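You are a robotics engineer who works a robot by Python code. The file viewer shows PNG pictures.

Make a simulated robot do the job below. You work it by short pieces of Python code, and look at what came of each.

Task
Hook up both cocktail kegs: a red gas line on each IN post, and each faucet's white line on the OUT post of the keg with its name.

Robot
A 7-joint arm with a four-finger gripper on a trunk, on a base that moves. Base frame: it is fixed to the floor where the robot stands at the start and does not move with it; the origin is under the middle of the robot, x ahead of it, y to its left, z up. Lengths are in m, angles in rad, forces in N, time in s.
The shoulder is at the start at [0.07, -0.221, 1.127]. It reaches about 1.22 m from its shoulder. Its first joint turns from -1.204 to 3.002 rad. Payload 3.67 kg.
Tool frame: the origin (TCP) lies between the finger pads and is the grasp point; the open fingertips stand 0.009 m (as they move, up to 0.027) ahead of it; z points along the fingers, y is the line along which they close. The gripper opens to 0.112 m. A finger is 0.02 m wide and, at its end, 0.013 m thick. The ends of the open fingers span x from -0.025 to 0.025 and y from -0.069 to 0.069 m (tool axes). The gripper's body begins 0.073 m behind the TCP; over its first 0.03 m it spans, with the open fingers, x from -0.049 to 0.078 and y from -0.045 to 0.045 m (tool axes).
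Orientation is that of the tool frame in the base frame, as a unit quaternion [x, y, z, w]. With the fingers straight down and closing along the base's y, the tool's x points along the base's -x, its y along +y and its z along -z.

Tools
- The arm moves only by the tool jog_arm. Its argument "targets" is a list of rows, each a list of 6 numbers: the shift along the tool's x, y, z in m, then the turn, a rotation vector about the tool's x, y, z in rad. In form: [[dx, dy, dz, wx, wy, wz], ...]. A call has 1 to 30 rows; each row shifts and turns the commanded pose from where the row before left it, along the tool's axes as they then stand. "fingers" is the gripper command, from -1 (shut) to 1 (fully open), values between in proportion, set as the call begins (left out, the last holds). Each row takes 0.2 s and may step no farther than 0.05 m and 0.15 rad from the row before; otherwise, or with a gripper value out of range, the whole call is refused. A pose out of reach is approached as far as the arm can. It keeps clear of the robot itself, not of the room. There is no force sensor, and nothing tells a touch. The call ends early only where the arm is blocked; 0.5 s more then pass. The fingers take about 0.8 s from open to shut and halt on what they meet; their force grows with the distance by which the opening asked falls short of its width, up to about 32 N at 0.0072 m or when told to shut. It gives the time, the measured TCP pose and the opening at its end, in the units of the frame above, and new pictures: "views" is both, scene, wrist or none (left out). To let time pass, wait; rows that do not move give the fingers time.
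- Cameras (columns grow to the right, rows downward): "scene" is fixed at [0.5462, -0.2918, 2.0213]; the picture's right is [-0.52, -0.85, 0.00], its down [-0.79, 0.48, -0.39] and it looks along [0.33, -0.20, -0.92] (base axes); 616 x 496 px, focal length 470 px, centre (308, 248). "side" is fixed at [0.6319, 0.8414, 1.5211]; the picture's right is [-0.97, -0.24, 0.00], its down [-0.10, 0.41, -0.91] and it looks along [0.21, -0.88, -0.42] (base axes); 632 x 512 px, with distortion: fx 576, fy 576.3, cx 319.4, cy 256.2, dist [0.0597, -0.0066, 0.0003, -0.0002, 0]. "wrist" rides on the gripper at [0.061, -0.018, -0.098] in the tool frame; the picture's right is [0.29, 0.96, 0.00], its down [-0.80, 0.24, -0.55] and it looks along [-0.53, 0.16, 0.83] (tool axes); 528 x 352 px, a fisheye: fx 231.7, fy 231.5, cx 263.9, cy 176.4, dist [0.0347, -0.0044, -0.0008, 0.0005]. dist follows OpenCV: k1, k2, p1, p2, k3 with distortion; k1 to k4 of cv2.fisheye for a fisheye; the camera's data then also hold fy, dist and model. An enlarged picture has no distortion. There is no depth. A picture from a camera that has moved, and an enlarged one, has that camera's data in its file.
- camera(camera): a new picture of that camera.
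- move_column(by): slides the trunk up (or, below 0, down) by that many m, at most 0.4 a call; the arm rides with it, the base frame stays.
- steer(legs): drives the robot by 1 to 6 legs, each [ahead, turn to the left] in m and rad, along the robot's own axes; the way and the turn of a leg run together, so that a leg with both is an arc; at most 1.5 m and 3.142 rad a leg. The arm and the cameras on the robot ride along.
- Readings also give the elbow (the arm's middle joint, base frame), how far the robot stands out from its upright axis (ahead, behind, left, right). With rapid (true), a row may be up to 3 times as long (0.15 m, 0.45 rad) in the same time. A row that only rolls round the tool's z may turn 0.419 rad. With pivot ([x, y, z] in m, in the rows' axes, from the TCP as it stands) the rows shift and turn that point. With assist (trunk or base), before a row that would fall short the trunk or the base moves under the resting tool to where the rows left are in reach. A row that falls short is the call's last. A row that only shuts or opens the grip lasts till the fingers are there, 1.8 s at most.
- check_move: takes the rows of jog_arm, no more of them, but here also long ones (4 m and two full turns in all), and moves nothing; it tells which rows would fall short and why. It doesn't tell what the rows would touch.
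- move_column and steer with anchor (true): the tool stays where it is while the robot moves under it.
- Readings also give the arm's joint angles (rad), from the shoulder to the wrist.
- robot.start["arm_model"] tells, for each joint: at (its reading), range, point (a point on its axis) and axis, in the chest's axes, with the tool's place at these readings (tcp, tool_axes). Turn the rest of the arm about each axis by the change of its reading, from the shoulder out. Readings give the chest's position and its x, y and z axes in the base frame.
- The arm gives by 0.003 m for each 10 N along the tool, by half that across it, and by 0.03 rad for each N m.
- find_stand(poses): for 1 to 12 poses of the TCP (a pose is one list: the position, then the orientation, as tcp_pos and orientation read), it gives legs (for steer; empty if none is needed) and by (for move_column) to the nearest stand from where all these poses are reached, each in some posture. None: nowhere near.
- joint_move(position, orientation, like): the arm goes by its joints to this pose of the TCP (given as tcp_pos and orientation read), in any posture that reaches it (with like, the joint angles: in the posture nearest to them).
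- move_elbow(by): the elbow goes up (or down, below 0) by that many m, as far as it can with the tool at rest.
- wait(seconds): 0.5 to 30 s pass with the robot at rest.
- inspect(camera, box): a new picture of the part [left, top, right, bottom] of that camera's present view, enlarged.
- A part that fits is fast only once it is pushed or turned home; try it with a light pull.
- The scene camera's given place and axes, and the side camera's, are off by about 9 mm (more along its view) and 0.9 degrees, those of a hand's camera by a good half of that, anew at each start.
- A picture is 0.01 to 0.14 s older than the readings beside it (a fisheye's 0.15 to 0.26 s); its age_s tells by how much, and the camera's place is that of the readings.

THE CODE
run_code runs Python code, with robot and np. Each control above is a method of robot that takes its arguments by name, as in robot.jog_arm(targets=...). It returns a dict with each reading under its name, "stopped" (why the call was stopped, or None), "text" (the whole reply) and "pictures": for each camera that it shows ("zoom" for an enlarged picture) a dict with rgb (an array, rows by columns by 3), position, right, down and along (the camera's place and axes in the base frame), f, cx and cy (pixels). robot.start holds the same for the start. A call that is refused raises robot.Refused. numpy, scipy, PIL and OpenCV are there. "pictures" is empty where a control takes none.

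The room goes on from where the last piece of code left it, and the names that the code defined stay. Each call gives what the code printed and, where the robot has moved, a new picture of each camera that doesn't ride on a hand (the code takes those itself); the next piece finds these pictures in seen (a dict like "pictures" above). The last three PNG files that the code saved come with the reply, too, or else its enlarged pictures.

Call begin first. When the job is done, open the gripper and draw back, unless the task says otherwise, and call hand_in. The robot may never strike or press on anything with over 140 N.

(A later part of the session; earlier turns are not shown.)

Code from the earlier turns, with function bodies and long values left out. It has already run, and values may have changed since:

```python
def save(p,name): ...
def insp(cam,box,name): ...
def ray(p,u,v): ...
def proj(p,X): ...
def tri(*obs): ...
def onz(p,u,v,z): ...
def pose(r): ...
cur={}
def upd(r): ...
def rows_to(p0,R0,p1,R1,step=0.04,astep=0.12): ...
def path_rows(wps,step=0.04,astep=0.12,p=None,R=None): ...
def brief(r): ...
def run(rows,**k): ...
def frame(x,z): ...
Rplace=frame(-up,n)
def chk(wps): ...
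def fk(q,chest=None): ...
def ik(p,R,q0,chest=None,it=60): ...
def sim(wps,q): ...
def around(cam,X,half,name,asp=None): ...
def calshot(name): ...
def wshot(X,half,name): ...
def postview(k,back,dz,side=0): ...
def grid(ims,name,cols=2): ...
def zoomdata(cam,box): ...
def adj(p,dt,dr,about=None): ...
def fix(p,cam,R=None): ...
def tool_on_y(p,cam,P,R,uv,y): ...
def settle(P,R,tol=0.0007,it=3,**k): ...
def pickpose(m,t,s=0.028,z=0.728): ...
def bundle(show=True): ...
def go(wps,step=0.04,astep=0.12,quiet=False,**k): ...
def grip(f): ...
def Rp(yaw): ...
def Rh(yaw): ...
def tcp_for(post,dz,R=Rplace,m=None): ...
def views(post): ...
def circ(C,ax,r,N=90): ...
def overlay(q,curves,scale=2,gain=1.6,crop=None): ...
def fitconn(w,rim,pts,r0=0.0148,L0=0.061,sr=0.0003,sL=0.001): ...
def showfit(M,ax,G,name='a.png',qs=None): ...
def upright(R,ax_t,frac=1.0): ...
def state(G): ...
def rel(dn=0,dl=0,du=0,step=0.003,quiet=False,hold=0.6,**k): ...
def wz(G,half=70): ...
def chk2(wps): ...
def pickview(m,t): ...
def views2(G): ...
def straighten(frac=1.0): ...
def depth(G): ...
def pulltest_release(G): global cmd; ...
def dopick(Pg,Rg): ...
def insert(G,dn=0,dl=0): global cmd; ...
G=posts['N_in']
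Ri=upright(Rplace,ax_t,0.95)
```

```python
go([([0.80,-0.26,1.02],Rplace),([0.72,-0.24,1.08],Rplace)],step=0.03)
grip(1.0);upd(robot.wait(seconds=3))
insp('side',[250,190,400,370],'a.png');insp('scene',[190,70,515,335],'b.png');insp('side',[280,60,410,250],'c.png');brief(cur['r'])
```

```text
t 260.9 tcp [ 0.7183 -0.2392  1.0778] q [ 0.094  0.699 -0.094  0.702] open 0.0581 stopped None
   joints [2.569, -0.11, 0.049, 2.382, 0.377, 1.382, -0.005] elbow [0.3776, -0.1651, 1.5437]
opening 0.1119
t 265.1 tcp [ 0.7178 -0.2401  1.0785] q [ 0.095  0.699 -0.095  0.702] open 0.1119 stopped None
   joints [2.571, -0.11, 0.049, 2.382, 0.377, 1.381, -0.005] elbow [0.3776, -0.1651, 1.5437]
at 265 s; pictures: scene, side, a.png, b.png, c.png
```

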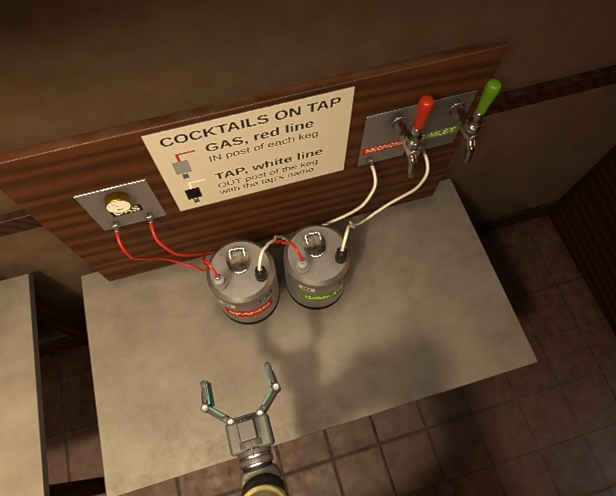

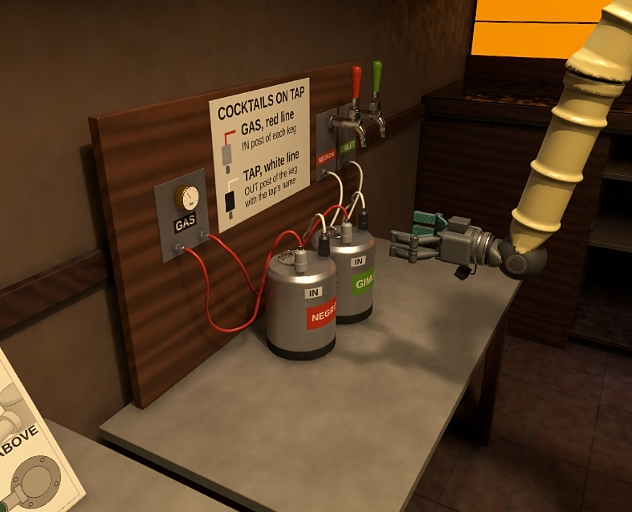

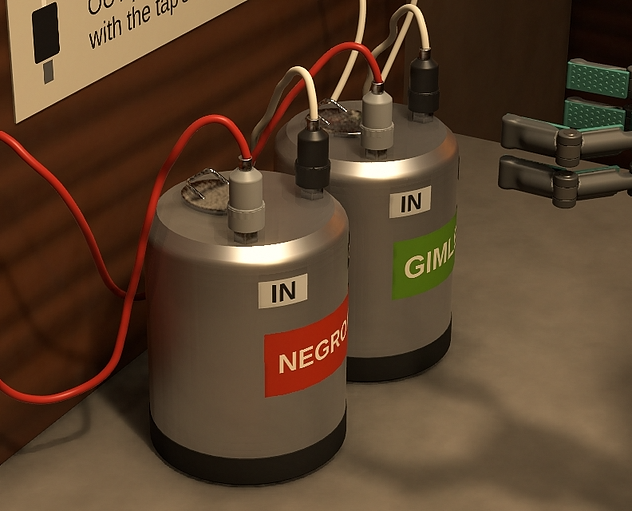

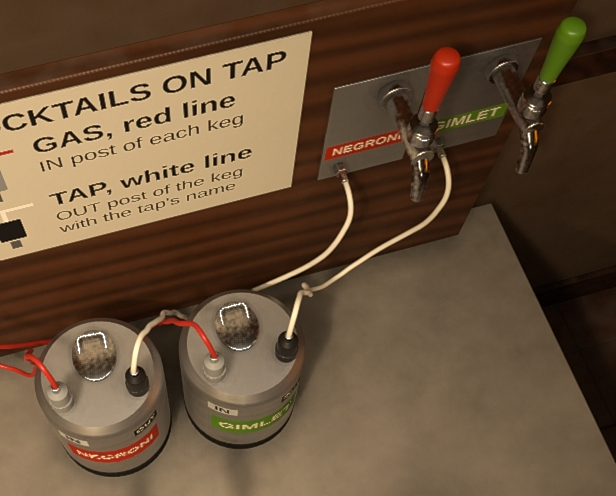

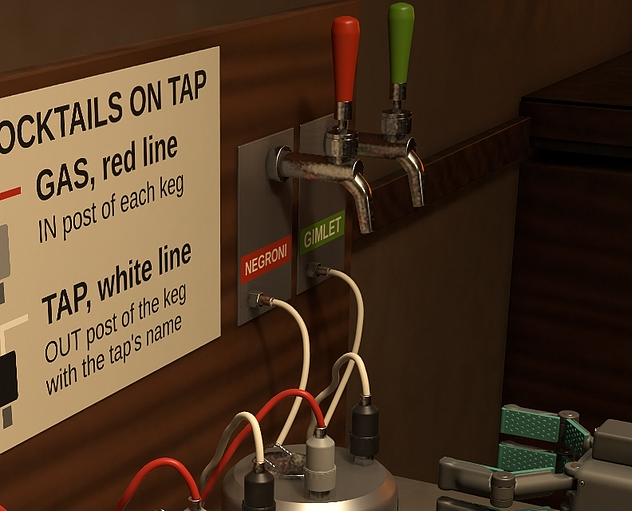

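Request:
hand_in()

```text
Handed in.
```

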